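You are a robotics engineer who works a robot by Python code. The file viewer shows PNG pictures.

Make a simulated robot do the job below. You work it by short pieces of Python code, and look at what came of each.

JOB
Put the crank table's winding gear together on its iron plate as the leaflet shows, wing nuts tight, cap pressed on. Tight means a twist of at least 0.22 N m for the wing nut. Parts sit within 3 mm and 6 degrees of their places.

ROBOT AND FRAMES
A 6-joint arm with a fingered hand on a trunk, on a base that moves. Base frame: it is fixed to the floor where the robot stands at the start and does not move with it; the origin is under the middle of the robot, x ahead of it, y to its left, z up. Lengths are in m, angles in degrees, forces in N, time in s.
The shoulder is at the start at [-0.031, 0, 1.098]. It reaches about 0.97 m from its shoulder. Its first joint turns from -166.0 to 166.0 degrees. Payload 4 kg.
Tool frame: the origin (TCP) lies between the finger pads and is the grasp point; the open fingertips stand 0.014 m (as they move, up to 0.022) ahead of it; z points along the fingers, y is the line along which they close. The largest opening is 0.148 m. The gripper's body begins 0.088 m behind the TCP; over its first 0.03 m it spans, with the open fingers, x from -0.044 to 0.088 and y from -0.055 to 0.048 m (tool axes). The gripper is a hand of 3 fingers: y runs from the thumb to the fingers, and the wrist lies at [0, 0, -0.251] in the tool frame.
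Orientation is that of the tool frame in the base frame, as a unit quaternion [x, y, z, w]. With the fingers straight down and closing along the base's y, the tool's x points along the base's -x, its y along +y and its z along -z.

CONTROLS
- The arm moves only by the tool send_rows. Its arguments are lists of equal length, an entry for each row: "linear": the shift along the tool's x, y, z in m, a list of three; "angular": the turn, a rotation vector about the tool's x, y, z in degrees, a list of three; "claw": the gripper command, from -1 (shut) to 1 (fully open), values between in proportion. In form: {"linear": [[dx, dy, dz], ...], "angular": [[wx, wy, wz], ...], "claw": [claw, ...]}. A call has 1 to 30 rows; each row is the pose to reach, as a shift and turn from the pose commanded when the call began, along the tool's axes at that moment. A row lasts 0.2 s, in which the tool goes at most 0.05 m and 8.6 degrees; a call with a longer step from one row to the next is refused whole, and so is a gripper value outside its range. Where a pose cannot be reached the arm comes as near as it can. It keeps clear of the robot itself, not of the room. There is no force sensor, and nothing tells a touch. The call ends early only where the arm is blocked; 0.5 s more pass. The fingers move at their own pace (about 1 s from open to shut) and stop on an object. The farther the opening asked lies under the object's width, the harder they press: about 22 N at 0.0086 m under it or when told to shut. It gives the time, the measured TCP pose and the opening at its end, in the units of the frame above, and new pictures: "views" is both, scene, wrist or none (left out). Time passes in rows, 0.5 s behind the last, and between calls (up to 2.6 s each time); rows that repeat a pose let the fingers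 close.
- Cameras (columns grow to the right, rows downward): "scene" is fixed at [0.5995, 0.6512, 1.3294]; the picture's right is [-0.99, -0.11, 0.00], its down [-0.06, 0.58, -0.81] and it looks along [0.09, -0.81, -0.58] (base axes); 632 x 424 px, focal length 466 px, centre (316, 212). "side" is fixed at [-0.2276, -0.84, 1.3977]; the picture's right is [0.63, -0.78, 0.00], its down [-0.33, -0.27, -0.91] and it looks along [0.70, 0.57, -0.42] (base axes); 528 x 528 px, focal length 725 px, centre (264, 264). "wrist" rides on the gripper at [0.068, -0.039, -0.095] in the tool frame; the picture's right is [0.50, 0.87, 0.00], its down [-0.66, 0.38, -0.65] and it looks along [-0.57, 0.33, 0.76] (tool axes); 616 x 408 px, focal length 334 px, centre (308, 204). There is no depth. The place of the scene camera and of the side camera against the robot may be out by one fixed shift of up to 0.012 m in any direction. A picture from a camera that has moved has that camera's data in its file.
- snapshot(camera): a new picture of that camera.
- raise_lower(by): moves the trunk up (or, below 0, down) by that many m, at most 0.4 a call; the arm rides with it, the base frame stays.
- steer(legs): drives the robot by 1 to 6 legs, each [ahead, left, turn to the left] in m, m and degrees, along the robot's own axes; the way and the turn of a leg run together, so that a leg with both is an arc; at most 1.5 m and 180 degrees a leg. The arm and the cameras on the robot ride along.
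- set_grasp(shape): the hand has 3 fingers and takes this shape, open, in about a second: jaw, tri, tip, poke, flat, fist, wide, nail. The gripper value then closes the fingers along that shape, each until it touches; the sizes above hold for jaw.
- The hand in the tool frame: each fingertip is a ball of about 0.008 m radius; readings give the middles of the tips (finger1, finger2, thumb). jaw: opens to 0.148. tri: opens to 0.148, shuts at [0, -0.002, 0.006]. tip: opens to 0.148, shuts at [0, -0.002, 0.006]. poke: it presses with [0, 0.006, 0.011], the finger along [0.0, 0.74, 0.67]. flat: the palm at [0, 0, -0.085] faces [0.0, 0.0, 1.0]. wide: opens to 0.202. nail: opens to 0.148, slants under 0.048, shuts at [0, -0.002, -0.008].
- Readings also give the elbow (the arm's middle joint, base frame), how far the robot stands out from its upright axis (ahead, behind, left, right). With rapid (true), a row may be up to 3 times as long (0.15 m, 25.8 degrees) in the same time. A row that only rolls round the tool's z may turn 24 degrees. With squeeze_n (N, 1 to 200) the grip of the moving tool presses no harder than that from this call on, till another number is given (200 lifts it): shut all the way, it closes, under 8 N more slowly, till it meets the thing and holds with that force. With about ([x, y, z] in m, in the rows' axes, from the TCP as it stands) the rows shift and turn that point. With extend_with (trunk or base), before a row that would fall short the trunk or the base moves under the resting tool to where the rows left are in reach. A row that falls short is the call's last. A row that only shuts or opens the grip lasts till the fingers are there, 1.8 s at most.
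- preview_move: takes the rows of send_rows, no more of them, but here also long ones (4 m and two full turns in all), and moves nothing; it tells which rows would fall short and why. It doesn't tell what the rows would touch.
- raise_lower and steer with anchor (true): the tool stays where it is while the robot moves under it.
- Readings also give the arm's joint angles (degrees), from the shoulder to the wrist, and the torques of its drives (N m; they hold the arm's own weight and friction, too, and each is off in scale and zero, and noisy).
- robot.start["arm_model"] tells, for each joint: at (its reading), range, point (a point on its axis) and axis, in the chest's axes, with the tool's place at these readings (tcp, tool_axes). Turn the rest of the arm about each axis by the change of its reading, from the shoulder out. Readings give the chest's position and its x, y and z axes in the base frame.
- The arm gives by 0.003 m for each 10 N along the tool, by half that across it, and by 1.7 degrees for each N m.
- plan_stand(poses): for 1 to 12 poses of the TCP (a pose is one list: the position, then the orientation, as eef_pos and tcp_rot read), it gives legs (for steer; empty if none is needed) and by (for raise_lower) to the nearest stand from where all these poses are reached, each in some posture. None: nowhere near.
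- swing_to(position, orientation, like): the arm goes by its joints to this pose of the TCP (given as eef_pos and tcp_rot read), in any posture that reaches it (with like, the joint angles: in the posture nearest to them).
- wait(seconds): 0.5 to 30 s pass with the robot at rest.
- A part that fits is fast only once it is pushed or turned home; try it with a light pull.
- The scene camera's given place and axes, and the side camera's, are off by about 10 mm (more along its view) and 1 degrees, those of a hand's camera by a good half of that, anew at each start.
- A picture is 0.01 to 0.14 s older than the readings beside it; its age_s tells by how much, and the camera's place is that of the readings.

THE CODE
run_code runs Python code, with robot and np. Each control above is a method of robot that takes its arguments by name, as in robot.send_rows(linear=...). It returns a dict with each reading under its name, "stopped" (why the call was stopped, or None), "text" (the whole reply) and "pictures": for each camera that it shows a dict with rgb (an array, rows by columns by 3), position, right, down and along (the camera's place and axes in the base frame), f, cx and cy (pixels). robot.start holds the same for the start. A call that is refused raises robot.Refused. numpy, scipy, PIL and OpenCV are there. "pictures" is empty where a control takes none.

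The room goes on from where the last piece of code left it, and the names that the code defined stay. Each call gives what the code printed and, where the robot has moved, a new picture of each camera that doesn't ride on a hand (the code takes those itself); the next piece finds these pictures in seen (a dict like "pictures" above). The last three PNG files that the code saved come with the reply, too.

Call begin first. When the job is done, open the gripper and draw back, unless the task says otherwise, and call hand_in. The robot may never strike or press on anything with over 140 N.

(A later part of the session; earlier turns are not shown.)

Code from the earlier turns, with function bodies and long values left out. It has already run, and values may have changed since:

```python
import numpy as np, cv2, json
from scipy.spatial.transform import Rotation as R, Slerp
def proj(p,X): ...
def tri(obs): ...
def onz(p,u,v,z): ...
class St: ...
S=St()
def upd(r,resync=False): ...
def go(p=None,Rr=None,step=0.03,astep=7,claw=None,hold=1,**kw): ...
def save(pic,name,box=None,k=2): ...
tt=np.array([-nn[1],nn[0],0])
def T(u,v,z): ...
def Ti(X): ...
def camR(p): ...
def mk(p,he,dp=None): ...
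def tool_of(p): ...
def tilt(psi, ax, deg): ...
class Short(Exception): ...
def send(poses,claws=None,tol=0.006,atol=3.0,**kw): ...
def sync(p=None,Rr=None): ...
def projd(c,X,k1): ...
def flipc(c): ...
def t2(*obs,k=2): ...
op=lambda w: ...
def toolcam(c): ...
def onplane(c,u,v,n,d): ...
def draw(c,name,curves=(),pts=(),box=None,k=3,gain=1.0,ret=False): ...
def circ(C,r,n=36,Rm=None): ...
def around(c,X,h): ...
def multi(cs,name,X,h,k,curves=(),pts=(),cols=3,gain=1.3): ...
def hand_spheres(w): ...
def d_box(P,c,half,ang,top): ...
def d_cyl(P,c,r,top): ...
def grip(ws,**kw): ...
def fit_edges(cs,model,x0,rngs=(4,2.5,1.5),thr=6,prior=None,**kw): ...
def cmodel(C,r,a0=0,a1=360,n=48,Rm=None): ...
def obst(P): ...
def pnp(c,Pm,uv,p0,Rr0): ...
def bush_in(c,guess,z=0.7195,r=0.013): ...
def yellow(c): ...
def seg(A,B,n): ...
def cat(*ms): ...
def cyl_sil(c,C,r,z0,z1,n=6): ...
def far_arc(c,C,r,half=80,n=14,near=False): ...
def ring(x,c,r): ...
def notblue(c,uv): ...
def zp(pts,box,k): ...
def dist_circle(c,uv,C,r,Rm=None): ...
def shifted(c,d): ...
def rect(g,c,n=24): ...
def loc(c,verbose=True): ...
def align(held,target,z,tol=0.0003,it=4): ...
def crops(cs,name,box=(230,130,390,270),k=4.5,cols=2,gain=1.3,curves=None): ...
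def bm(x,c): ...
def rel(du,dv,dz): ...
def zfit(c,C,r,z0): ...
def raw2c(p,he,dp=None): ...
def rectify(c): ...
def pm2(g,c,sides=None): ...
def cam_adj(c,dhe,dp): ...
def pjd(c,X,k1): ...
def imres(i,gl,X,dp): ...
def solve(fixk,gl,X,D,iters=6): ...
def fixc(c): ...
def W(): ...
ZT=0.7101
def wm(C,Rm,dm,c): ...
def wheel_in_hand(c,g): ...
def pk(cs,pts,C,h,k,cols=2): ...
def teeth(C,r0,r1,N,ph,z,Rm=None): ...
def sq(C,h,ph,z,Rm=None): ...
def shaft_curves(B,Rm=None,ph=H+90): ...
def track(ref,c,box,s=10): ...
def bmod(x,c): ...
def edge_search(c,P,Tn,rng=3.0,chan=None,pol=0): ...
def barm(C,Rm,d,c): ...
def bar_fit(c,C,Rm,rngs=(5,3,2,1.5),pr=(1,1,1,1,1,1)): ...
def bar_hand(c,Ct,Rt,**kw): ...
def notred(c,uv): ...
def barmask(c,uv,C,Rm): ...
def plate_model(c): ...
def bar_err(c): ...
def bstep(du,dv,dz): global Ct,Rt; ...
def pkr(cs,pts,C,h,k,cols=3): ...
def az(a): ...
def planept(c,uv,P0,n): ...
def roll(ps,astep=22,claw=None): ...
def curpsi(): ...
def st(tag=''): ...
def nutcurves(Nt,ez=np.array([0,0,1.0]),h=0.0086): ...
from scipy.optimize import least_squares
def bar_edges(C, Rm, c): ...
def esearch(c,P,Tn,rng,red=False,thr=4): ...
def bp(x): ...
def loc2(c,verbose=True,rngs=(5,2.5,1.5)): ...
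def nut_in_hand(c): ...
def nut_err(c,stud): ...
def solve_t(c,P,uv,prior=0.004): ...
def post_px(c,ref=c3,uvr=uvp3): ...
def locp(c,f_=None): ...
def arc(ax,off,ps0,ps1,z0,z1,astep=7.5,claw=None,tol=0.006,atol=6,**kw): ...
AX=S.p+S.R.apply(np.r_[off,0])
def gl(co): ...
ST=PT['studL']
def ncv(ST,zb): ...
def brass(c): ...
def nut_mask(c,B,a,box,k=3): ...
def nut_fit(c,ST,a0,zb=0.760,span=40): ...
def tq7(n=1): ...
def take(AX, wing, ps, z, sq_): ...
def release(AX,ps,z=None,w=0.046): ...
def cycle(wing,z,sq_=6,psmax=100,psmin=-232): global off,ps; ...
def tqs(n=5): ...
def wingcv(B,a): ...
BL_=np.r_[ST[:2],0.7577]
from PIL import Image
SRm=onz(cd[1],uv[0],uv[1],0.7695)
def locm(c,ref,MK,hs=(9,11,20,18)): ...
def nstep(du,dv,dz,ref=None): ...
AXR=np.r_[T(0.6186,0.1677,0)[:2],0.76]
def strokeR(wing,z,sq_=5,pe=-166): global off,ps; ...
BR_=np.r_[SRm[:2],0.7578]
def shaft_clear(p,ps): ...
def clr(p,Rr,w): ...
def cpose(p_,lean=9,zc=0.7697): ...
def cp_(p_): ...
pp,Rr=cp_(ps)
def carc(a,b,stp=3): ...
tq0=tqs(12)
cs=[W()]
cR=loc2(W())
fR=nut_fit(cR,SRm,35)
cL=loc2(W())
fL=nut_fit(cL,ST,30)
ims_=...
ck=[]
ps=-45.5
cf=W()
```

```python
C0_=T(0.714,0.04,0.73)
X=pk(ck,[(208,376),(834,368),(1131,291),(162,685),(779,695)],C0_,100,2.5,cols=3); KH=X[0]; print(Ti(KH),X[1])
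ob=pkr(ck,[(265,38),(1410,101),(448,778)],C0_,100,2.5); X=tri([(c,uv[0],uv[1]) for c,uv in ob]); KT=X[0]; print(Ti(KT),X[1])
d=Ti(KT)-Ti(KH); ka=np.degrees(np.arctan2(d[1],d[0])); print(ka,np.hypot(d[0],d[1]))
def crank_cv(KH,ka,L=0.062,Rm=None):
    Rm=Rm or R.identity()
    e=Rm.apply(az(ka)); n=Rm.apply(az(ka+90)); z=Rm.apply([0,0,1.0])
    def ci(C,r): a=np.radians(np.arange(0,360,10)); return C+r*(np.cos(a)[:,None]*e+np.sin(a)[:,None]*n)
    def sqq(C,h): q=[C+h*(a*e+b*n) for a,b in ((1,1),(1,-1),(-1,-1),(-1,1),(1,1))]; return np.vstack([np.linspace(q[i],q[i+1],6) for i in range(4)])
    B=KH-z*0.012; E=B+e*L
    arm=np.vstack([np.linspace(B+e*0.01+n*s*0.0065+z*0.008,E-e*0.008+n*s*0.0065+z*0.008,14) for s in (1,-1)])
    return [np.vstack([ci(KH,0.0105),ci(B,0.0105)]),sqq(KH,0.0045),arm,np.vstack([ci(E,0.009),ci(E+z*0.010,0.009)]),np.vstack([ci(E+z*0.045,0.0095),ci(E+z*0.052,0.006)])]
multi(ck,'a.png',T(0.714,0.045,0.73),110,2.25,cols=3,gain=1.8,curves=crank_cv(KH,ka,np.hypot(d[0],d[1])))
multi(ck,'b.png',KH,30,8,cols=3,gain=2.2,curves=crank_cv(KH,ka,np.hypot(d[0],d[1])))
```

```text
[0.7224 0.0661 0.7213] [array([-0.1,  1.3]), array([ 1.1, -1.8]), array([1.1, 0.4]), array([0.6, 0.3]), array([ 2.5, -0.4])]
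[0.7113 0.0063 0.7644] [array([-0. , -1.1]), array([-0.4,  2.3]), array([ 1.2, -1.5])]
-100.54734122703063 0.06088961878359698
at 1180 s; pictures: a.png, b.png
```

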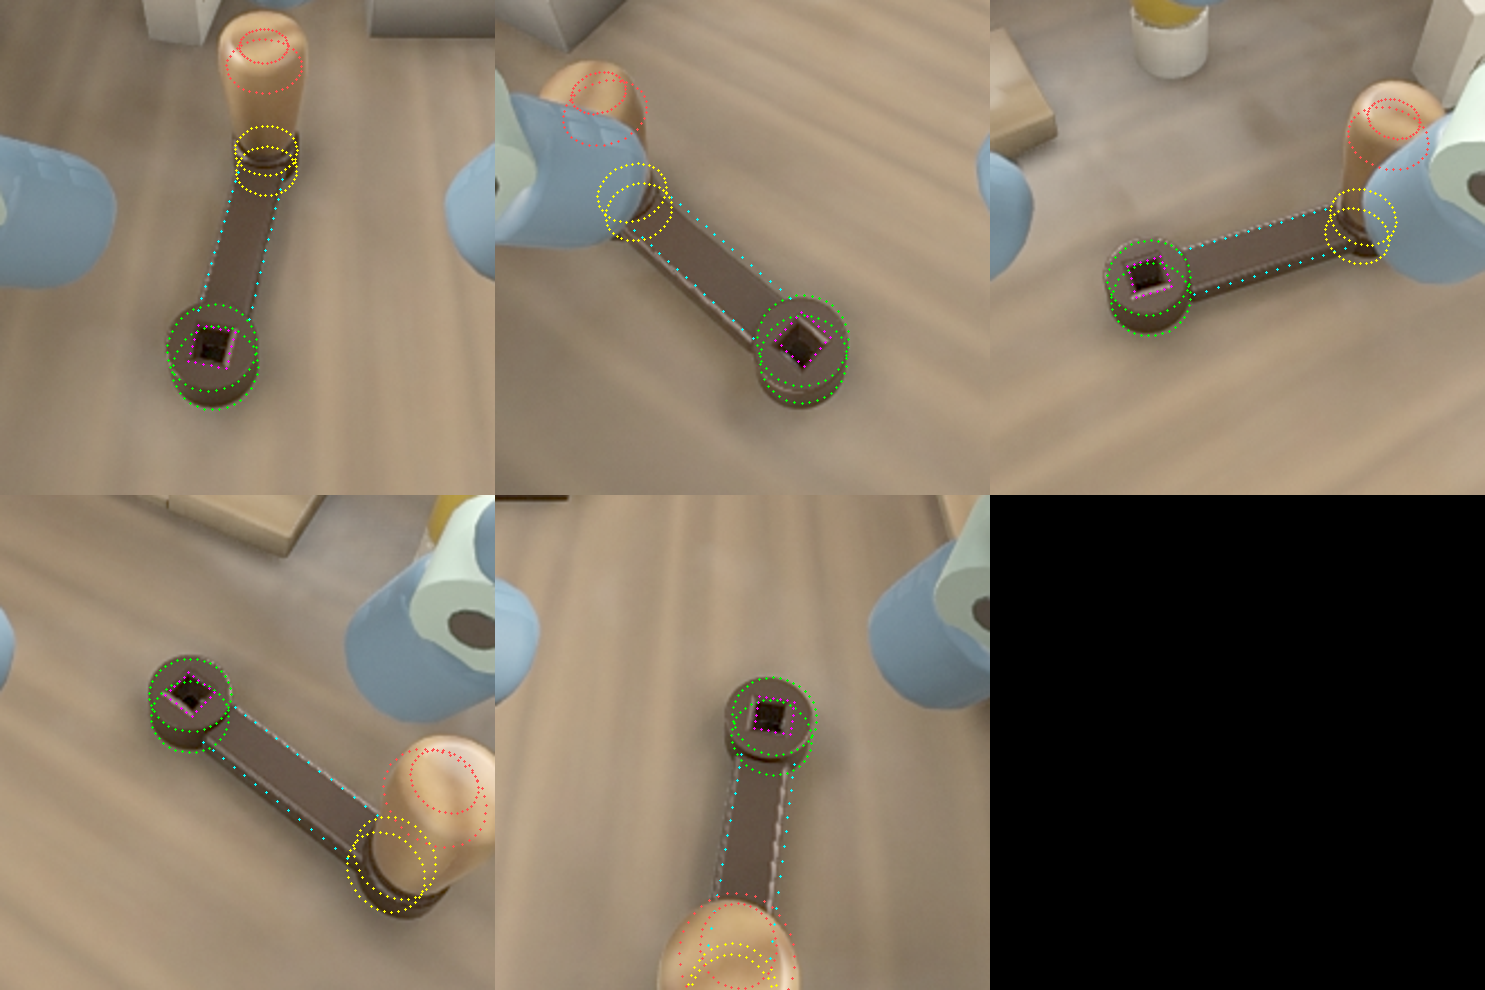

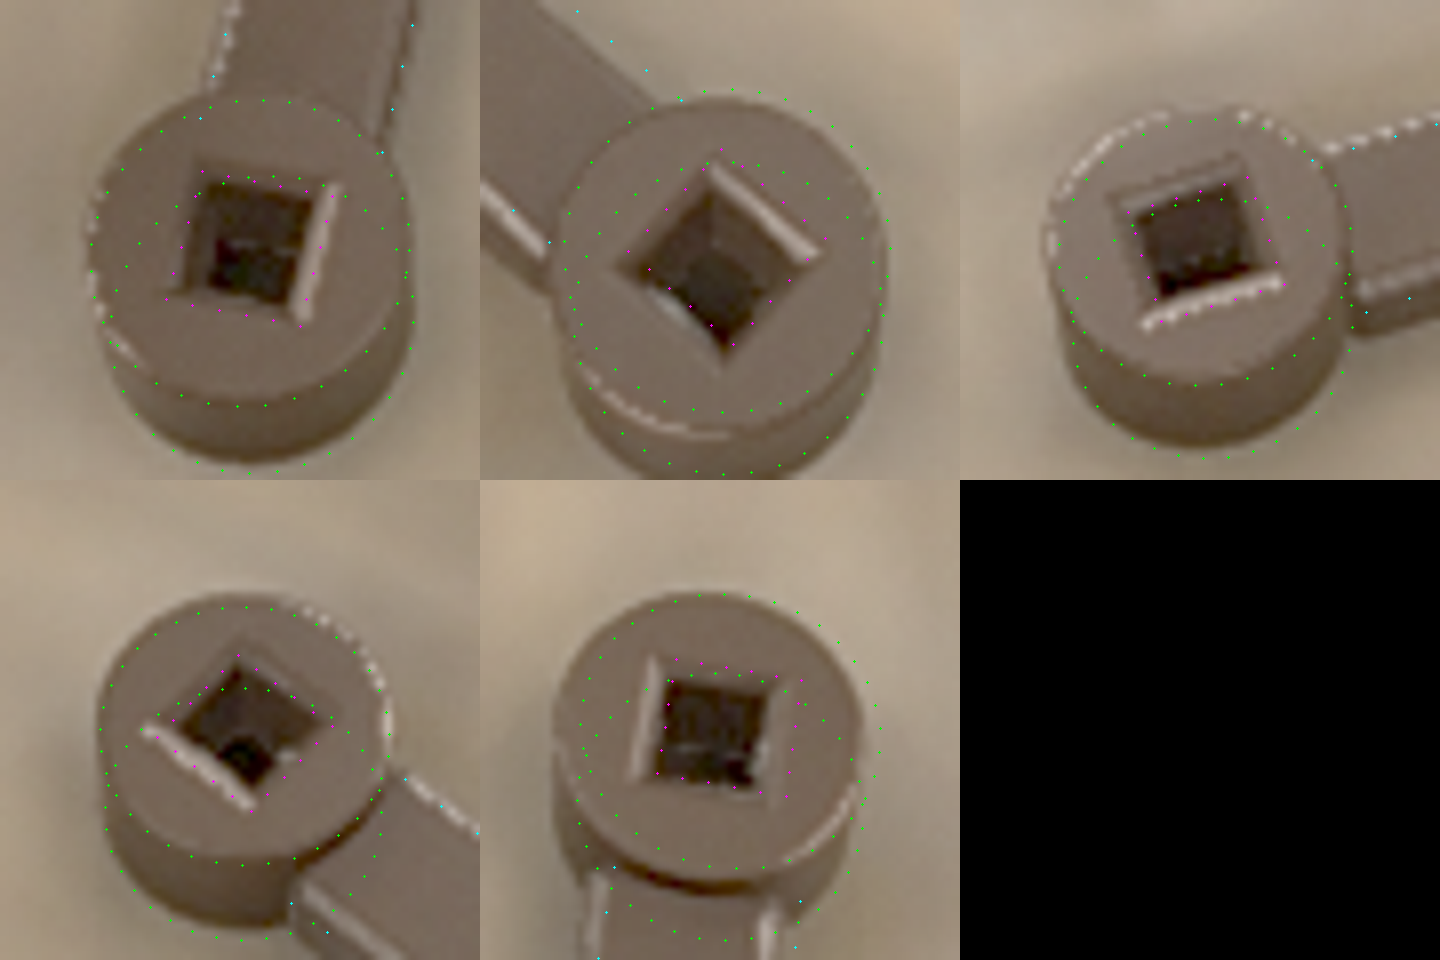

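```python
for c,uv in pkr(ck,[(137,38),(196,44),(384,36),(1428,62),(1464,107)],C0_,100,2.5): print(np.round(Ti(onz(c,uv[0],uv[1],ZT)),4))
go(T(0.70,0.10,0.86),-45.5)
roll(-111); ps=-111
KE=KH+az(ka)*0.0612
go(np.r_[KE[:2],0.85],ps,claw=op(0.045))
go(np.r_[KE[:2],0.79],ps,step=0.015)
c1=W()
draw(c1,'a.png',crank_cv(KH,ka,0.0612),k=2.3,gain=1.4)
```

```text
[ 0.7536 -0.0488  0.7101]
[ 0.735  -0.0464  0.7101]
[ 0.6765 -0.0508  0.7101]
[ 0.7537 -0.0494  0.7101]
[ 0.7345 -0.0469  0.7101]
at 1185 s; pictures: scene, side, a.png
```

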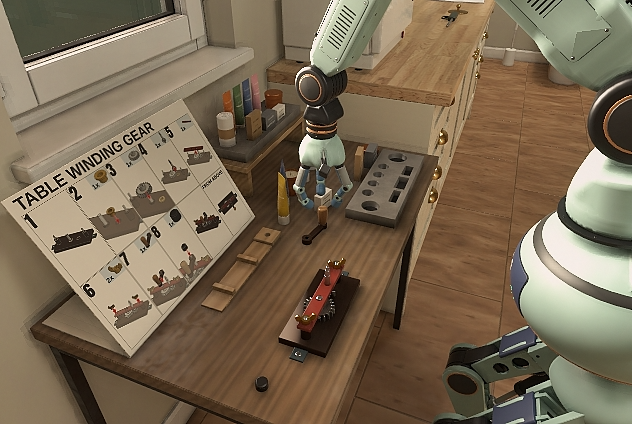

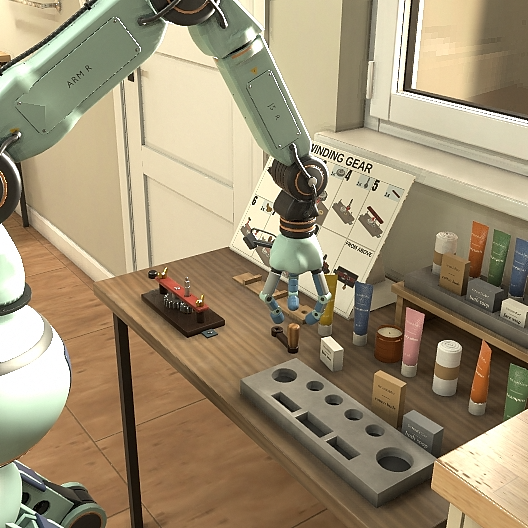

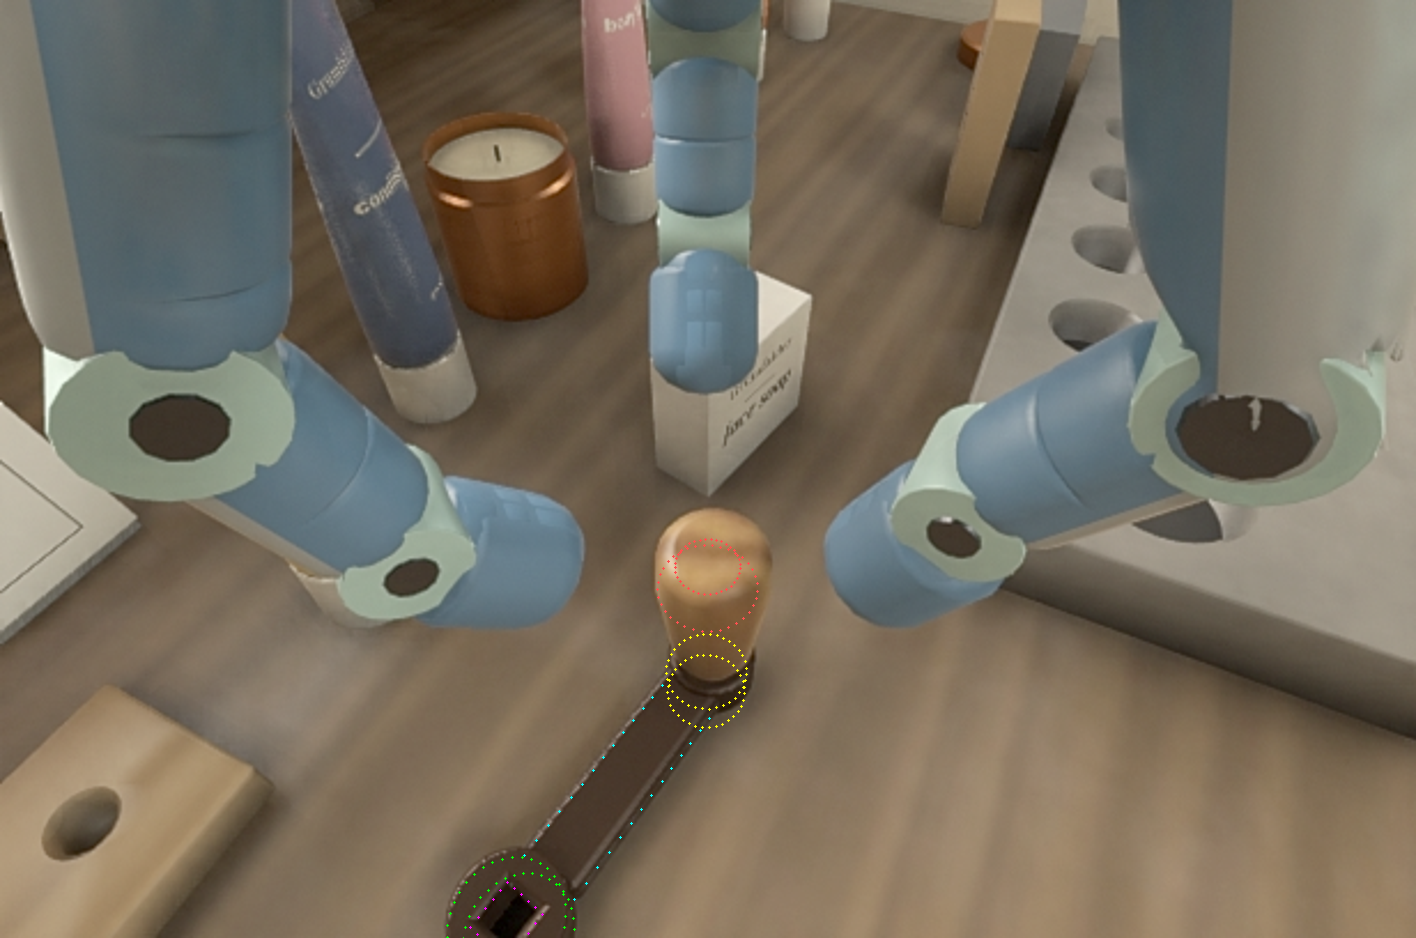

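```python
go(S.p,-101,claw=op(0.036)); ps=-101
c2=W()
# crank model in its own frame: origin hub bottom centre, x toward the handle
def crank_edges(B,Rm,d,c,parts='all'):
    L,rh,hh,aw,az1_,rb,zb1,r1,r2,z2=d
    cam=Rm.inv().apply(c['position']-B); Ps=[];Ts=[]
    def arc_(cx,r,z,a0,a1,n):
        a=np.radians(np.linspace(a0,a1,n)); return np.c_[cx+r*np.cos(a),r*np.sin(a),np.full(n,z)],np.c_[-np.sin(a),np.cos(a),np.zeros(n)]
    def add(P,Tn,keep=None):
        if keep is not None: P=P[keep];Tn=Tn[keep]
        Ps.append(P);Ts.append(Tn)
    ac=np.degrees(np.arctan2(cam[1],cam[0]))
    P,Tn=arc_(0,rh-0.0002,hh-0.0002,ac+100,ac+260,18); add(P,Tn,~((P[:,0]>0)&(abs(P[:,1])<aw+0.002)))
    P,Tn=arc_(0,rh-0.0002,0.0002,ac-70,ac+70,14); add(P,Tn,~((P[:,0]>0)&(abs(P[:,1])<aw+0.002)))
    for s in (1,-1):
        near=s*cam[1]>aw
        n=14; add(np.c_[np.linspace(0.016,L-0.022,n),np.full(n,s*aw),np.full(n,0.0003 if near else az1_)],np.tile([1.0,0,0],(n,1)))
    ac=np.degrees(np.arctan2(cam[1],cam[0]-L))
    P,Tn=arc_(L,rb,0.0003,ac-75,ac+75,12); add(P,Tn,~((P[:,0]<L)&(abs(P[:,1])<aw+0.0015)))
    dist=np.hypot(cam[0]-L,cam[1])
    for s in (1,-1):
        zz=np.linspace(0.018,z2,8); rr=r1+(r2-r1)*(zz-0.018)/(z2-0.018)
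        k=(r2-r1)/(z2-0.018); al=np.arccos(np.clip((rr+k*(cam[2]-zz))/dist,-1,1)); a=np.radians(ac)+s*al
        add(np.c_[L+rr*np.cos(a),rr*np.sin(a),zz],np.c_[k*np.cos(a),k*np.sin(a),np.ones(8)])
    return B+Rm.apply(np.vstack(Ps)),Rm.apply(np.vstack(Ts))
KD=np.array([0.0635,0.0107,0.0113,0.006,0.007,0.0095,0.011,0.009,0.0112,0.042])
KB=np.r_[KH[:2],ZT]; KR=R.from_matrix(np.c_[az(ka),az(ka+90),[0,0,1]])
cks=ck+[c1,c2]
def kun(x): return KB+x[:3],R.from_rotvec(x[3:6])*KR,KD+np.r_[x[6:12],0,x[12:14],0]
x=np.zeros(14+3*len(cks))
for rng in (6,4,2.5,1.5):
    B_,R_,d_=kun(x); obs_=[]
    for i,c in enumerate(cks):
        cc=shifted(c,np.r_[x[14+3*i:17+3*i],0,0,0]); P,Tn=crank_edges(B_,R_,d_,cc)
        uv0=proj(cc,P); ok=(uv0[:,0]>7)&(uv0[:,0]<608)&(uv0[:,1]>7)&(uv0[:,1]<400)
        uv,n,s=edge_search(cc,P,Tn,rng); ok&=notblue(cc,uv0)&(abs(s)>3); obs_.append((cc,len(P),ok,uv,n))
    def fk(x):
        B_,R_,d_=kun(x); out=[]
        for i,(cc,m,ok,uv,n) in enumerate(obs_):
            c=shifted(cks[i],np.r_[x[14+3*i:17+3*i],0,0,0]); P,_=crank_edges(B_,R_,d_,cc)
            out.append(((proj(c,P)-uv)*n).sum(1)[ok] if len(P)==m else np.zeros(ok.sum()))
        return np.r_[np.concatenate(out),x[14:]/0.0008,x[2]/0.0005,x[6:14]/0.005]
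    s=least_squares(fk,x,loss='soft_l1',f_scale=0.5,x_scale=0.001); x=s.x
    print(np.round(x[:3]*1e3,1),np.round(np.degrees(KR.inv().apply(x[3:6])),2),np.round(kun(x)[2]*1e3,1),np.median(abs(s.fun)))
KB2,KR2,KD2=kun(x); ckc=[shifted(c,np.r_[x[14+3*i:17+3*i],0,0,0]) for i,c in enumerate(cks)]
ims_=[draw(c,None,[crank_edges(KB2,KR2,KD2,c)[0]],box=around(c,T(0.716,0.036,0.73),108),k=2.3,gain=1.7,ret=True) for c in ckc[:5]+ckc[6:]]
ims_=[np.asarray(i)[:496,:496] for i in ims_]; ims_=[np.pad(i,((0,496-i.shape[0]),(0,496-i.shape[1]),(0,0))) for i in ims_]
Image.fromarray(np.vstack([np.hstack(ims_[:3]),np.hstack(ims_[3:])])).save('a.png')
```

```text
[0.6 0.2 0. ] [ 0.   -0.01  0.01] [63.8 10.8 10.9  5.4  7.7  9.6 11.   9.  11.1 42. ] 0.0
[ 0.4 -0.1  0.2] [-0.   -0.01  0.02] [63.8 11.  10.5  5.2  8.3  9.5 11.   8.7 11.  42. ] 0.0
[ 0.3 -0.2  0. ] [-0.06 -0.02  0.13] [63.6 11.  11.   5.3  8.7  9.3 11.   8.5 11.  42. ] 0.17937535161960064
[ 0.1  0.  -0. ] [-0.24 -0.06  0.21] [63.7 10.8 12.3  5.3  9.7  9.  11.   8.5 10.8 42. ] 0.10278277391775678
at 1186 s; pictures: scene, side, a.png
```

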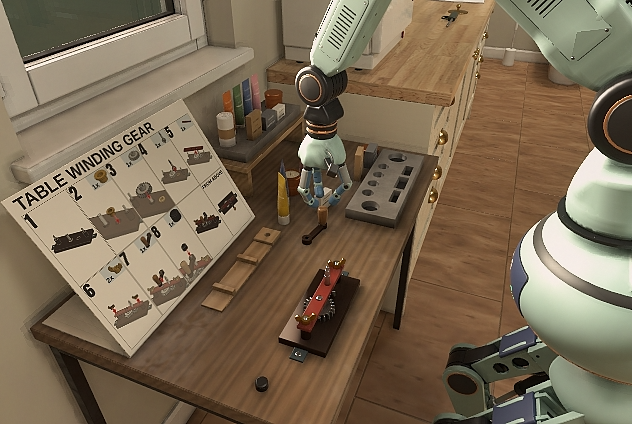

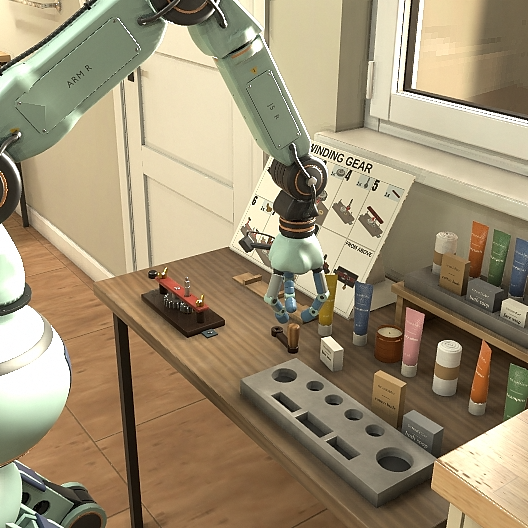

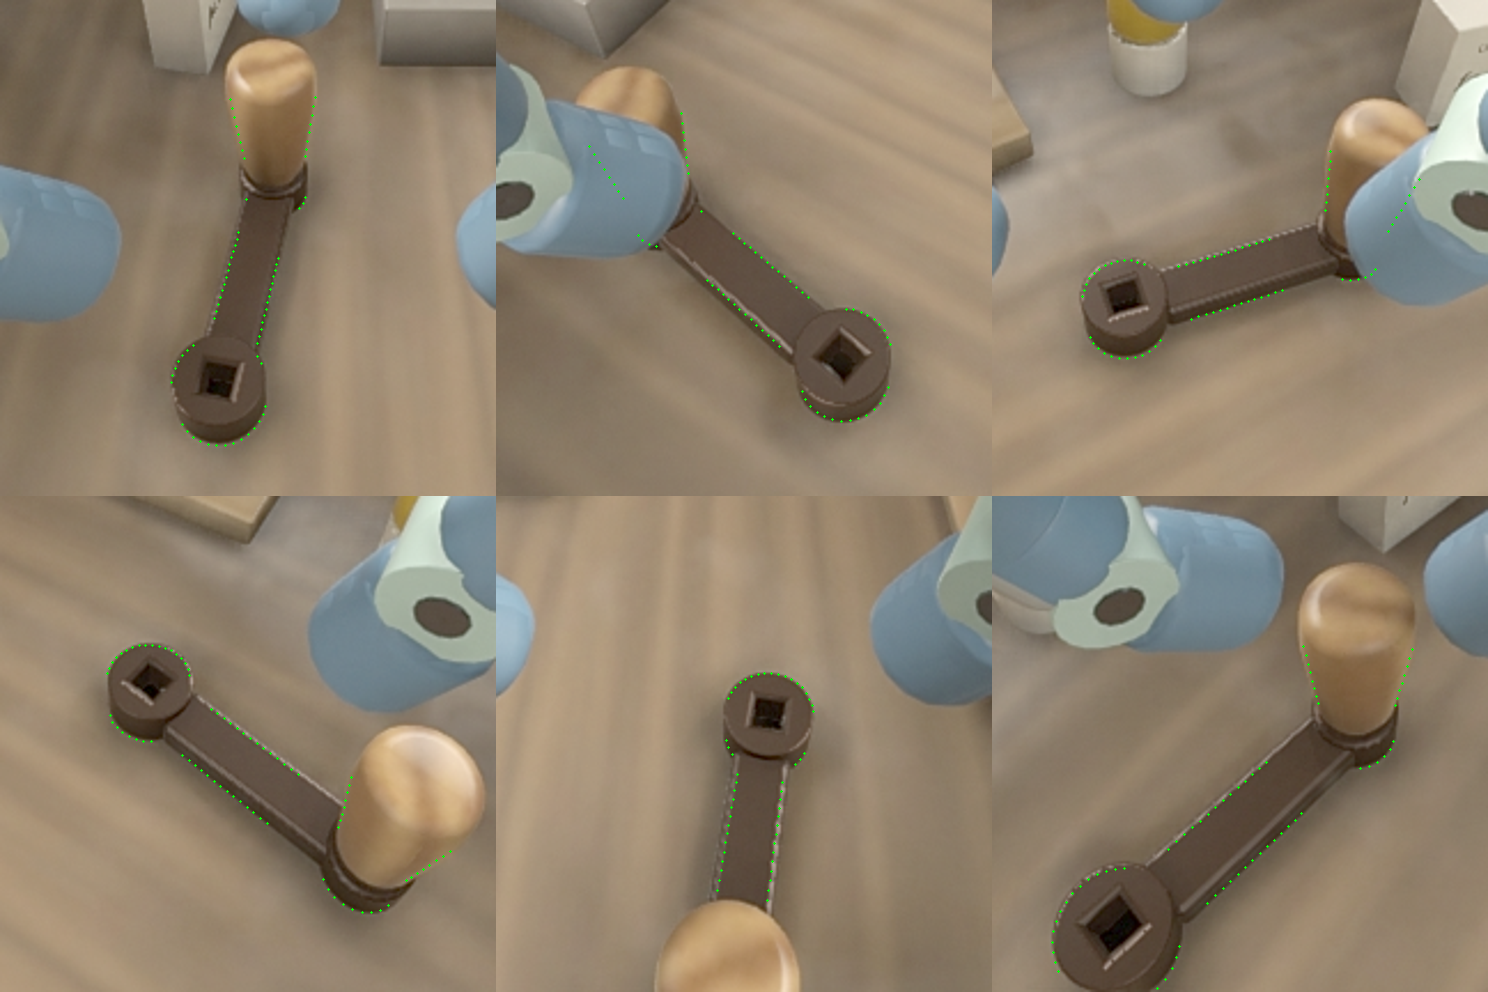

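```python
KE=KB2+KR2.apply([KD2[0],0,0]); print(Ti(KE))
e=ckc[-1]['tp']-c2['cp']; print(e*1e3)
go(np.r_[(KE-e)[:2],0.77],ps,step=0.01)
c3=W()
go(np.r_[S.p[:2],0.739],ps,step=0.008); st()
c4=W()
draw(c4,'a.png',[crank_edges(KB2,KR2,KD2,c4)[0],circ(np.r_[KE[:2],0.733],0.009)],k=2.3,gain=1.4)
```

```text
[0.7111 0.0036 0.7101]
[ 1.3608 -2.297  -0.8759]
 cmd [0.7091 0.0054 0.739 ] eef [0.7106 0.0035 0.7376] op 0.0346 r [25.  25.6 25.6] z [5.6 6.  6. ] tq [0.64, -19.68, 1.84, -1.85, -0.1, -0.14, 0.06]
at 1188 s; pictures: scene, side, a.png
```

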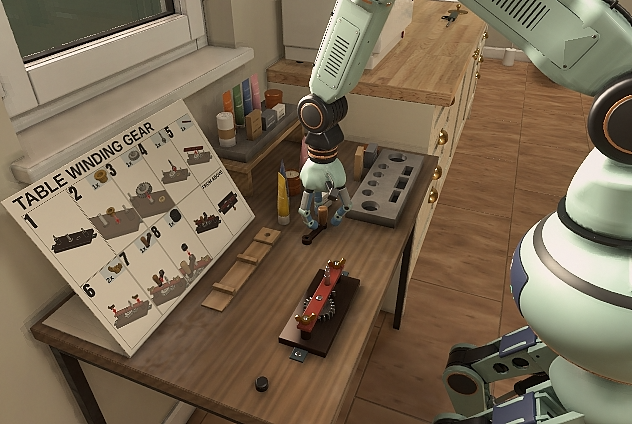

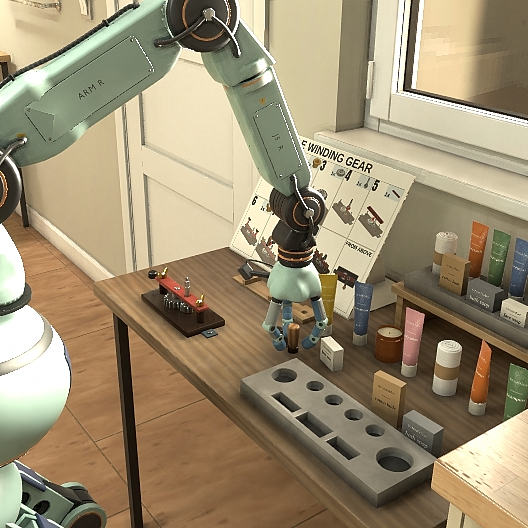

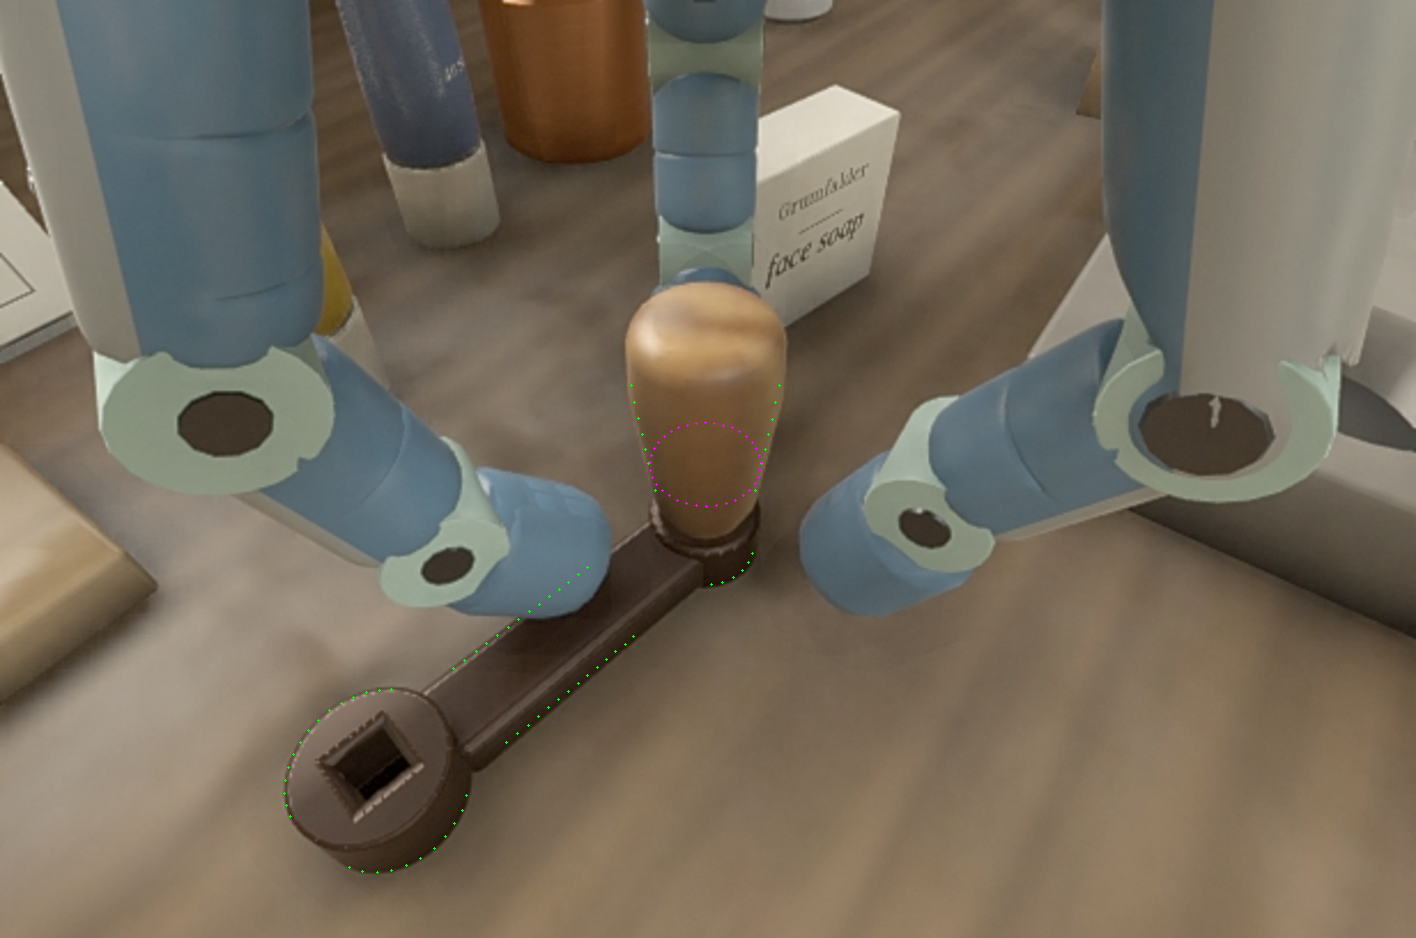

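```python
grip([0.028,0.022,0.0,0.0],squeeze_n=18); upd(robot.wait(seconds=0.5)); st()
c5=W()
go(S.p+[0,0,0.008],S.R,step=0.003); st()
cs=[c4,c5,W()]
for t in (2,3,5):
    upd(robot.wait(seconds=t)); st(); cs.append(W())
BX=[(138,308,186,360),(276,122,340,165),(282,226,332,256)]
for c in cs: print([track(c4,c,b,s=14) for b in BX])
crops([cs[0],cs[1],cs[2],cs[-1]],'a.png',box=(100,110,400,400),k=2.3,cols=2,gain=1.5)
```

```text
cmd [0.7091 0.0054 0.739 ] eef [0.7105 0.0035 0.7375] op 0.0232 r [13.5 13.1 17.1] z [3.3 3.8 3.7] tq [-0.05, -20.38, 1.84, -1.67, 0.02, -0.08, 0.09]
 cmd [0.7091 0.0054 0.747 ] eef [0.7099 0.0041 0.7455] op 0.0232 r [13.5 13.1 17.1] z [3.3 3.8 3.7] tq [0.48, -19.55, 1.51, -2.56, -0.07, -0.05, 0.09]
 cmd [0.7091 0.0054 0.747 ] eef [0.7101 0.004  0.7455] op 0.0232 r [13.5 13.6 17.1] z [3.3 4.6 3.7] tq [0.18, -20.72, 2.38, -2.61, -0.21, -0.08, 0.18]
 cmd [0.7091 0.0054 0.747 ] eef [0.7101 0.004  0.7455] op 0.0232 r [13.5 13.6 17.1] z [3.3 4.6 3.7] tq [0.5, -20.01, 2.52, -2.39, -0.13, -0.09, 0.16]
 cmd [0.7091 0.0054 0.747 ] eef [0.7101 0.004  0.7455] op 0.0232 r [12.7 13.6 17.1] z [2.8 4.6 3.7] tq [0.05, -20.48, 2.32, -2.63, -0.15, -0.09, 0.14]
[(array([-0., -0.]), 1.0), (array([ 0., -0.]), 1.0), (array([ 0., -0.]), 1.0)]
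[(array([-2.9,  3.9]), 0.91), (array([4.4, 5.1]), 0.94), (array([2.6, 5.9]), 0.61)]
[(array([-1.9,  3.1]), 0.79), (array([4.3, 5.8]), 0.93), (array([2.7, 5.9]), 0.58)]
[(array([-0.6,  4.5]), 0.75), (array([4.8, 6. ]), 0.92), (array([3.5, 6.1]), 0.57)]
[(array([-0.6,  4.5]), 0.75), (array([4.8, 6. ]), 0.92), (array([3.4, 6.1]), 0.58)]
[(array([-0.8,  5. ]), 0.75), (array([5.5, 5.9]), 0.92), (array([3.8, 6. ]), 0.57)]
at 1201 s; pictures: scene, side, a.png
```

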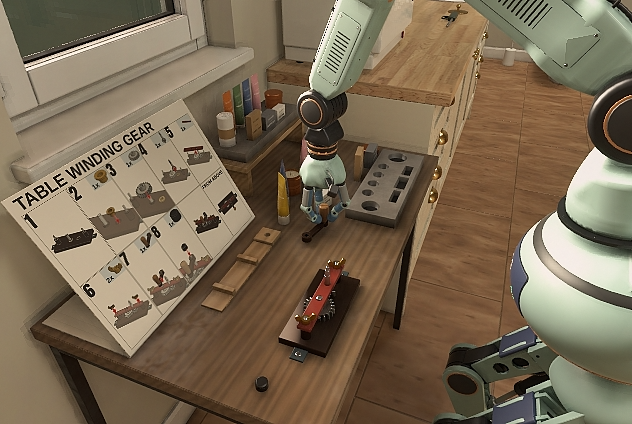

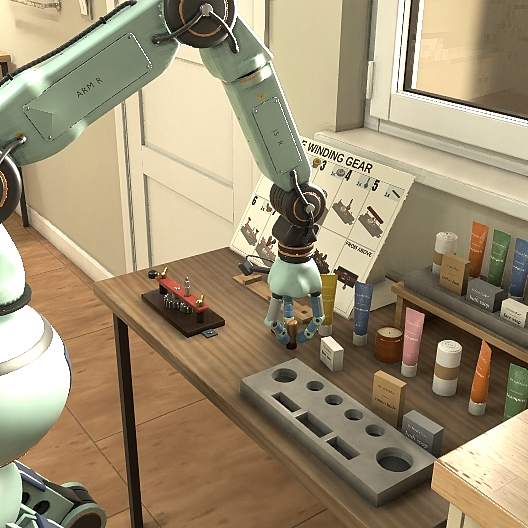

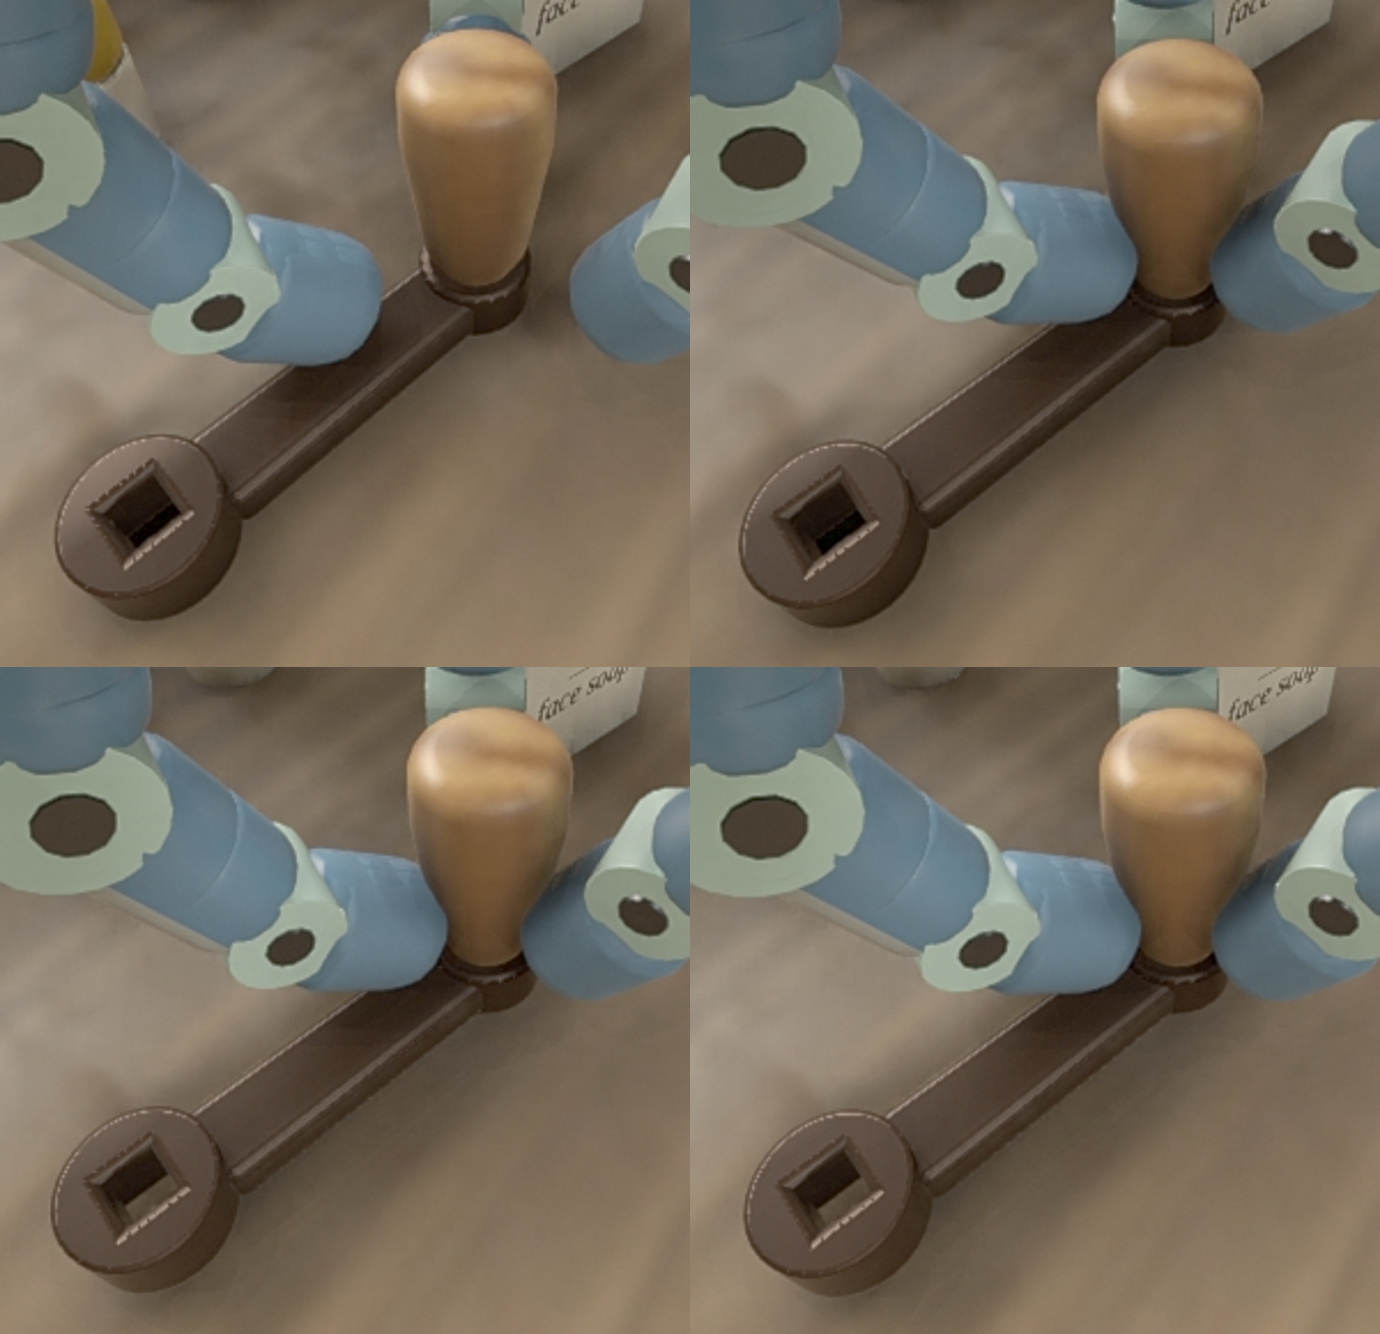

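```python
def ksq(h,z,n=6,sides=(0,1,2,3)):
    q=[np.array([a*h,b*h,z]) for a,b in ((1,1),(1,-1),(-1,-1),(-1,1),(1,1))]
    P=np.vstack([q[i]+(q[i+1]-q[i])*np.linspace(0.15,0.85,n)[:,None] for i in sides]); Tn=np.vstack([np.tile((q[i+1]-q[i])/(2*h),(n,1)) for i in sides])
    return P,Tn
def kcv(B,Rm,hh=0.0115):
    a=np.radians(np.arange(0,360,8)); ci=lambda r,z,x=0:np.c_[x+r*np.cos(a),r*np.sin(a),np.full(len(a),z)]
    return [B+Rm.apply(P) for P in (np.vstack([ci(0.0108,hh-0.0004),ci(0.0108,0.0004)]),ksq(0.0047,hh)[0],ksq(0.0037,hh-0.001)[0],ksq(0.0037,0.001)[0],np.vstack([ci(0.009,0.0003,0.0637),ci(0.009,0.0105,0.0637)]),np.vstack([ci(0.0108,0.046,0.0637),ci(0.008,0.053,0.0637)]))]
tc4=toolcam(c4)
Kt4=c4['tR'].inv().apply(KB2-c4['tp']); KRt4=c4['tR'].inv()*KR2
print(Kt4*1e3,Ti(c4['tp']))
ims_=[draw(tc4,None,kcv(Kt4,KRt4),box=(115,290,215,390),k=8,gain=1.9,ret=True),draw(tc4,None,kcv(Kt4,KRt4),box=(250,110,360,270),k=5,gain=1.5,ret=True)]
Image.fromarray(np.hstack([np.asarray(i) for i in ims_])).save('a.png')
```

```text
[60.7938 17.5059 27.2286] [0.7103 0.0043 0.7376]
at 1201 s; pictures: a.png
```

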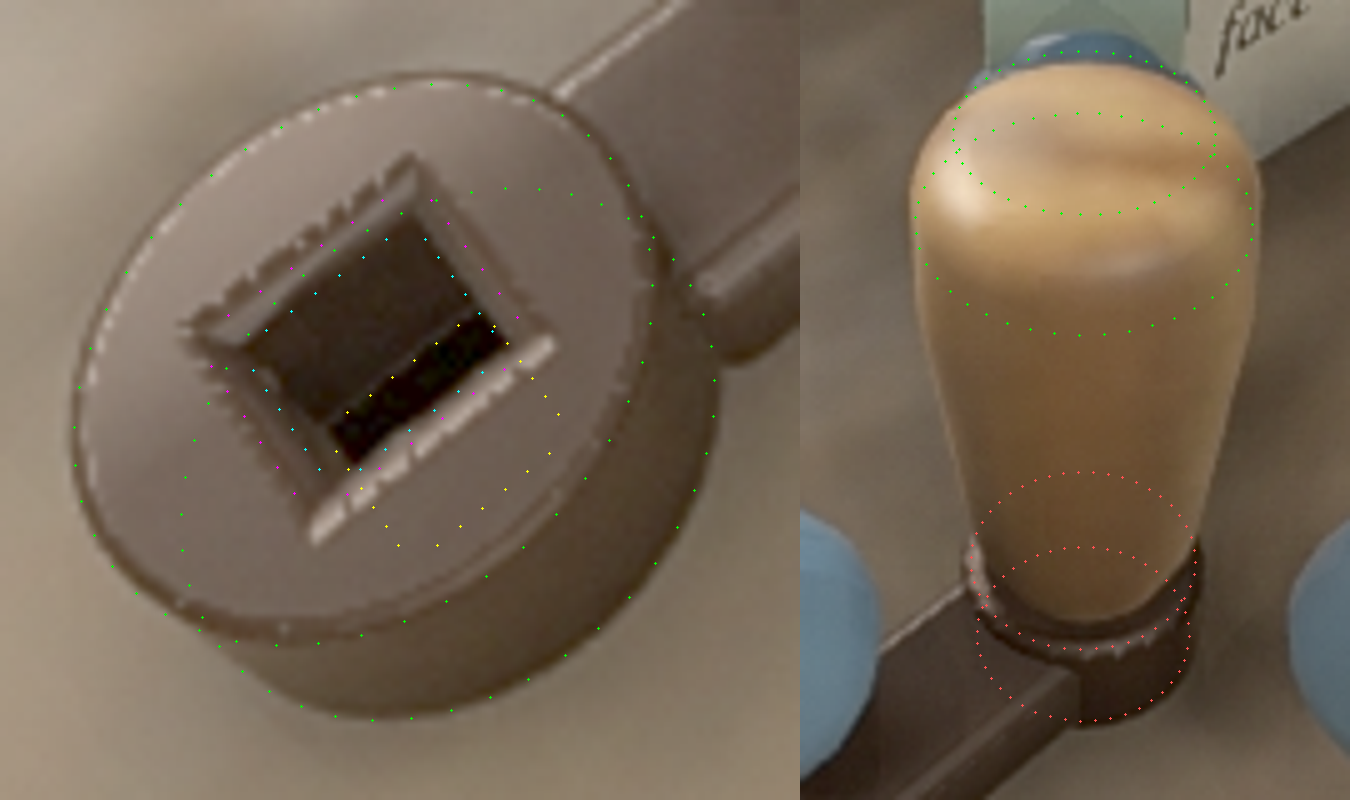

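```python
cam4=KRt4.inv().apply(tc4['position']-Kt4)
def kmodel():
    L=0.0637; Ps=[];Ts=[];ids=[]
    def arc_(cx,r,z,a0,a1,n):
        a=np.radians(np.linspace(a0,a1,n)); return np.c_[cx+r*np.cos(a),r*np.sin(a),np.full(n,z)],np.c_[-np.sin(a),np.cos(a),np.zeros(n)]
    def add(P,Tn,i,keep=None):
        if keep is not None: P=P[keep];Tn=Tn[keep]
        Ps.append(P);Ts.append(Tn);ids.append(np.full(len(P),i))
    ac=np.degrees(np.arctan2(cam4[1],cam4[0]))
    P,Tn=arc_(0,0.011,0.0116,ac+95,ac+265,26); add(P,Tn,0,~((P[:,0]>0)&(abs(P[:,1])<0.008)))
    P,Tn=arc_(0,0.0108,0.0003,ac-70,ac+75,22); add(P,Tn,1,~((P[:,0]>0)&(abs(P[:,1])<0.008)))
    s=np.sign(cam4[1]); n=16
    add(np.c_[np.linspace(0.014,0.053,n),np.full(n,s*0.006),np.full(n,0.0005)],np.tile([1.0,0,0],(n,1)),2)
    add(np.c_[np.linspace(0.013,0.028,8),np.full(8,-s*0.006),np.full(8,0.008)],np.tile([1.0,0,0],(8,1)),3)
    ac=np.degrees(np.arctan2(cam4[1],cam4[0]-L))
    P,Tn=arc_(L,0.0093,0.0003,ac-50,ac+55,12); add(P,Tn,4,~((P[:,0]<L)&(abs(P[:,1])<0.0075)))
    dist=np.hypot(cam4[0]-L,cam4[1])
    for s in (1,-1):
        zz=np.linspace(0.039,0.048,7); a=np.radians(ac)+s*np.arccos(0.011/dist)
        add(np.c_[np.full(7,L+0.011*np.cos(a)),np.full(7,0.011*np.sin(a)),zz],np.tile([0,0,1.0],(7,1)),5)
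    P,Tn=arc_(L,0.0098,0.0505,ac+110,ac+250,16); add(P,Tn,6)
    return np.vstack(Ps),np.vstack(Ts),np.concatenate(ids)
KP,KTn,KI=kmodel()
def kobs(tc,B,Rm,rng):
    P=B+Rm.apply(KP); Tn=Rm.apply(KTn)
    ch=np.where((KI>=5)[:,None],np.array([1.2,0,-1.2]),np.array([0.4,0.4,0.3]))
    uv,n,s=edge_search(tc,P,Tn,rng,chan=ch); return P,uv,n,s
P,uv,n,s=kobs(tc4,Kt4,KRt4,3)
KOFF=((uv-proj(tc4,P))*n).sum(1)
for i in range(7): print(i,np.round(KOFF[KI==i],1),np.round(np.median(abs(s[KI==i])),1))
import matplotlib
def kfit(c,B,Rm,rngs=(6,4,2.5,1.5),verbose=True):
    tc=toolcam(c); x=np.zeros(6); G_=B+Rm.apply([0.0637,0,0.023])
    un=lambda x:(G_+x[:3]+R.from_rotvec(x[3:]).apply(B-G_),R.from_rotvec(x[3:])*Rm)
    for rng in rngs:
        P,uv,n,s=kobs(tc,*un(x),rng); ok=abs(s)>2.5
        f=lambda x:np.r_[(((uv-proj(tc,un(x)[0]+un(x)[1].apply(KP)))*n).sum(1)-KOFFs)[ok],x[:3]/0.002,x[3:]/0.05]
        so=least_squares(f,x,loss='cauchy',f_scale=0.5,x_scale=[0.001]*3+[0.02]*3); x=so.x
    B2,R2=un(x)
    if verbose: print('   crank in tool',np.round(B2*1e3,2),'rot vs flat (own xyz)',np.round(np.degrees((KRt4.inv()*R2).as_rotvec()),2),'grip pt',np.round((B2+R2.apply([0.0637,0,0.023]))*1e3,1),'med',np.round(np.median(abs(so.fun)),2),ok.sum())
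    return B2,R2
KOFFs=KOFF.copy()
for i in range(7):
    k=KI==i; t=np.linspace(-1,1,k.sum())
    if i==5:
        j=np.where(k)[0]
        for jj in (j[:7],j[7:]): KOFFs[jj]=np.median(KOFF[jj])
    else:
        A_=np.vander(t,3 if i in (0,1,6) else 2); co=least_squares(lambda p:A_@p-KOFF[k],np.zeros(A_.shape[1]),loss='cauchy',f_scale=0.3).x; KOFFs[k]=A_@co
Kt,KRt=Kt4,KRt4
for c in cs: Kt,KRt=kfit(c,Kt,KRt,rngs=(7,5,3,2,1.5))
draw(toolcam(cs[-1]),'a.png',[Kt+KRt.apply(KP)],box=(100,110,400,400),k=3.6,gain=1.6)
```

```text
0 [-0.5  0.9  0.9  0.8  0.7  0.8  0.8  0.9  1.2  1.2  1.4  1.6  1.6  1.9  0.6  0.9  0.9  1.1  1.1  1.2] 21.2
1 [ 0.3  0.2  0.   0.2 -0.  -0.1 -0.2 -0.1 -0.2 -0.2 -0.3 -0.4 -0.4 -0.6 -0.6 -0.4] 24.0
2 [-0.9 -0.8 -0.8 -0.8 -0.8 -0.6 -0.6 -0.5 -0.5 -0.5 -0.5 -0.5 -0.4 -0.5 -0.4 -0.4] 19.6
3 [-1.5 -1.5 -1.5 -1.5 -1.4  1.6  1.6 -1.4] 19.7
4 [-0.8 -0.6 -0.6 -0.8 -0.7] 23.3
5 [-0.4 -0.3  0.  -0.4 -0.   0.3  0.6  0.2  1.7  1.4  1.2  0.9  1.2  1.1] 8.4
6 [-0.9 -0.5 -0.5 -0.5 -0.8 -1.1 -1.1 -1.4 -1.4 -1.1 -0.9 -0.6 -0.6 -1.  -1.8 -1.7] 21.0
Traceback (most recent call last):
  File "code161", line 31, in <module>
    import matplotlib
ModuleNotFoundError: No module named 'matplotlib'
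at 1201 s; pictures: none, as the robot has not moved
```

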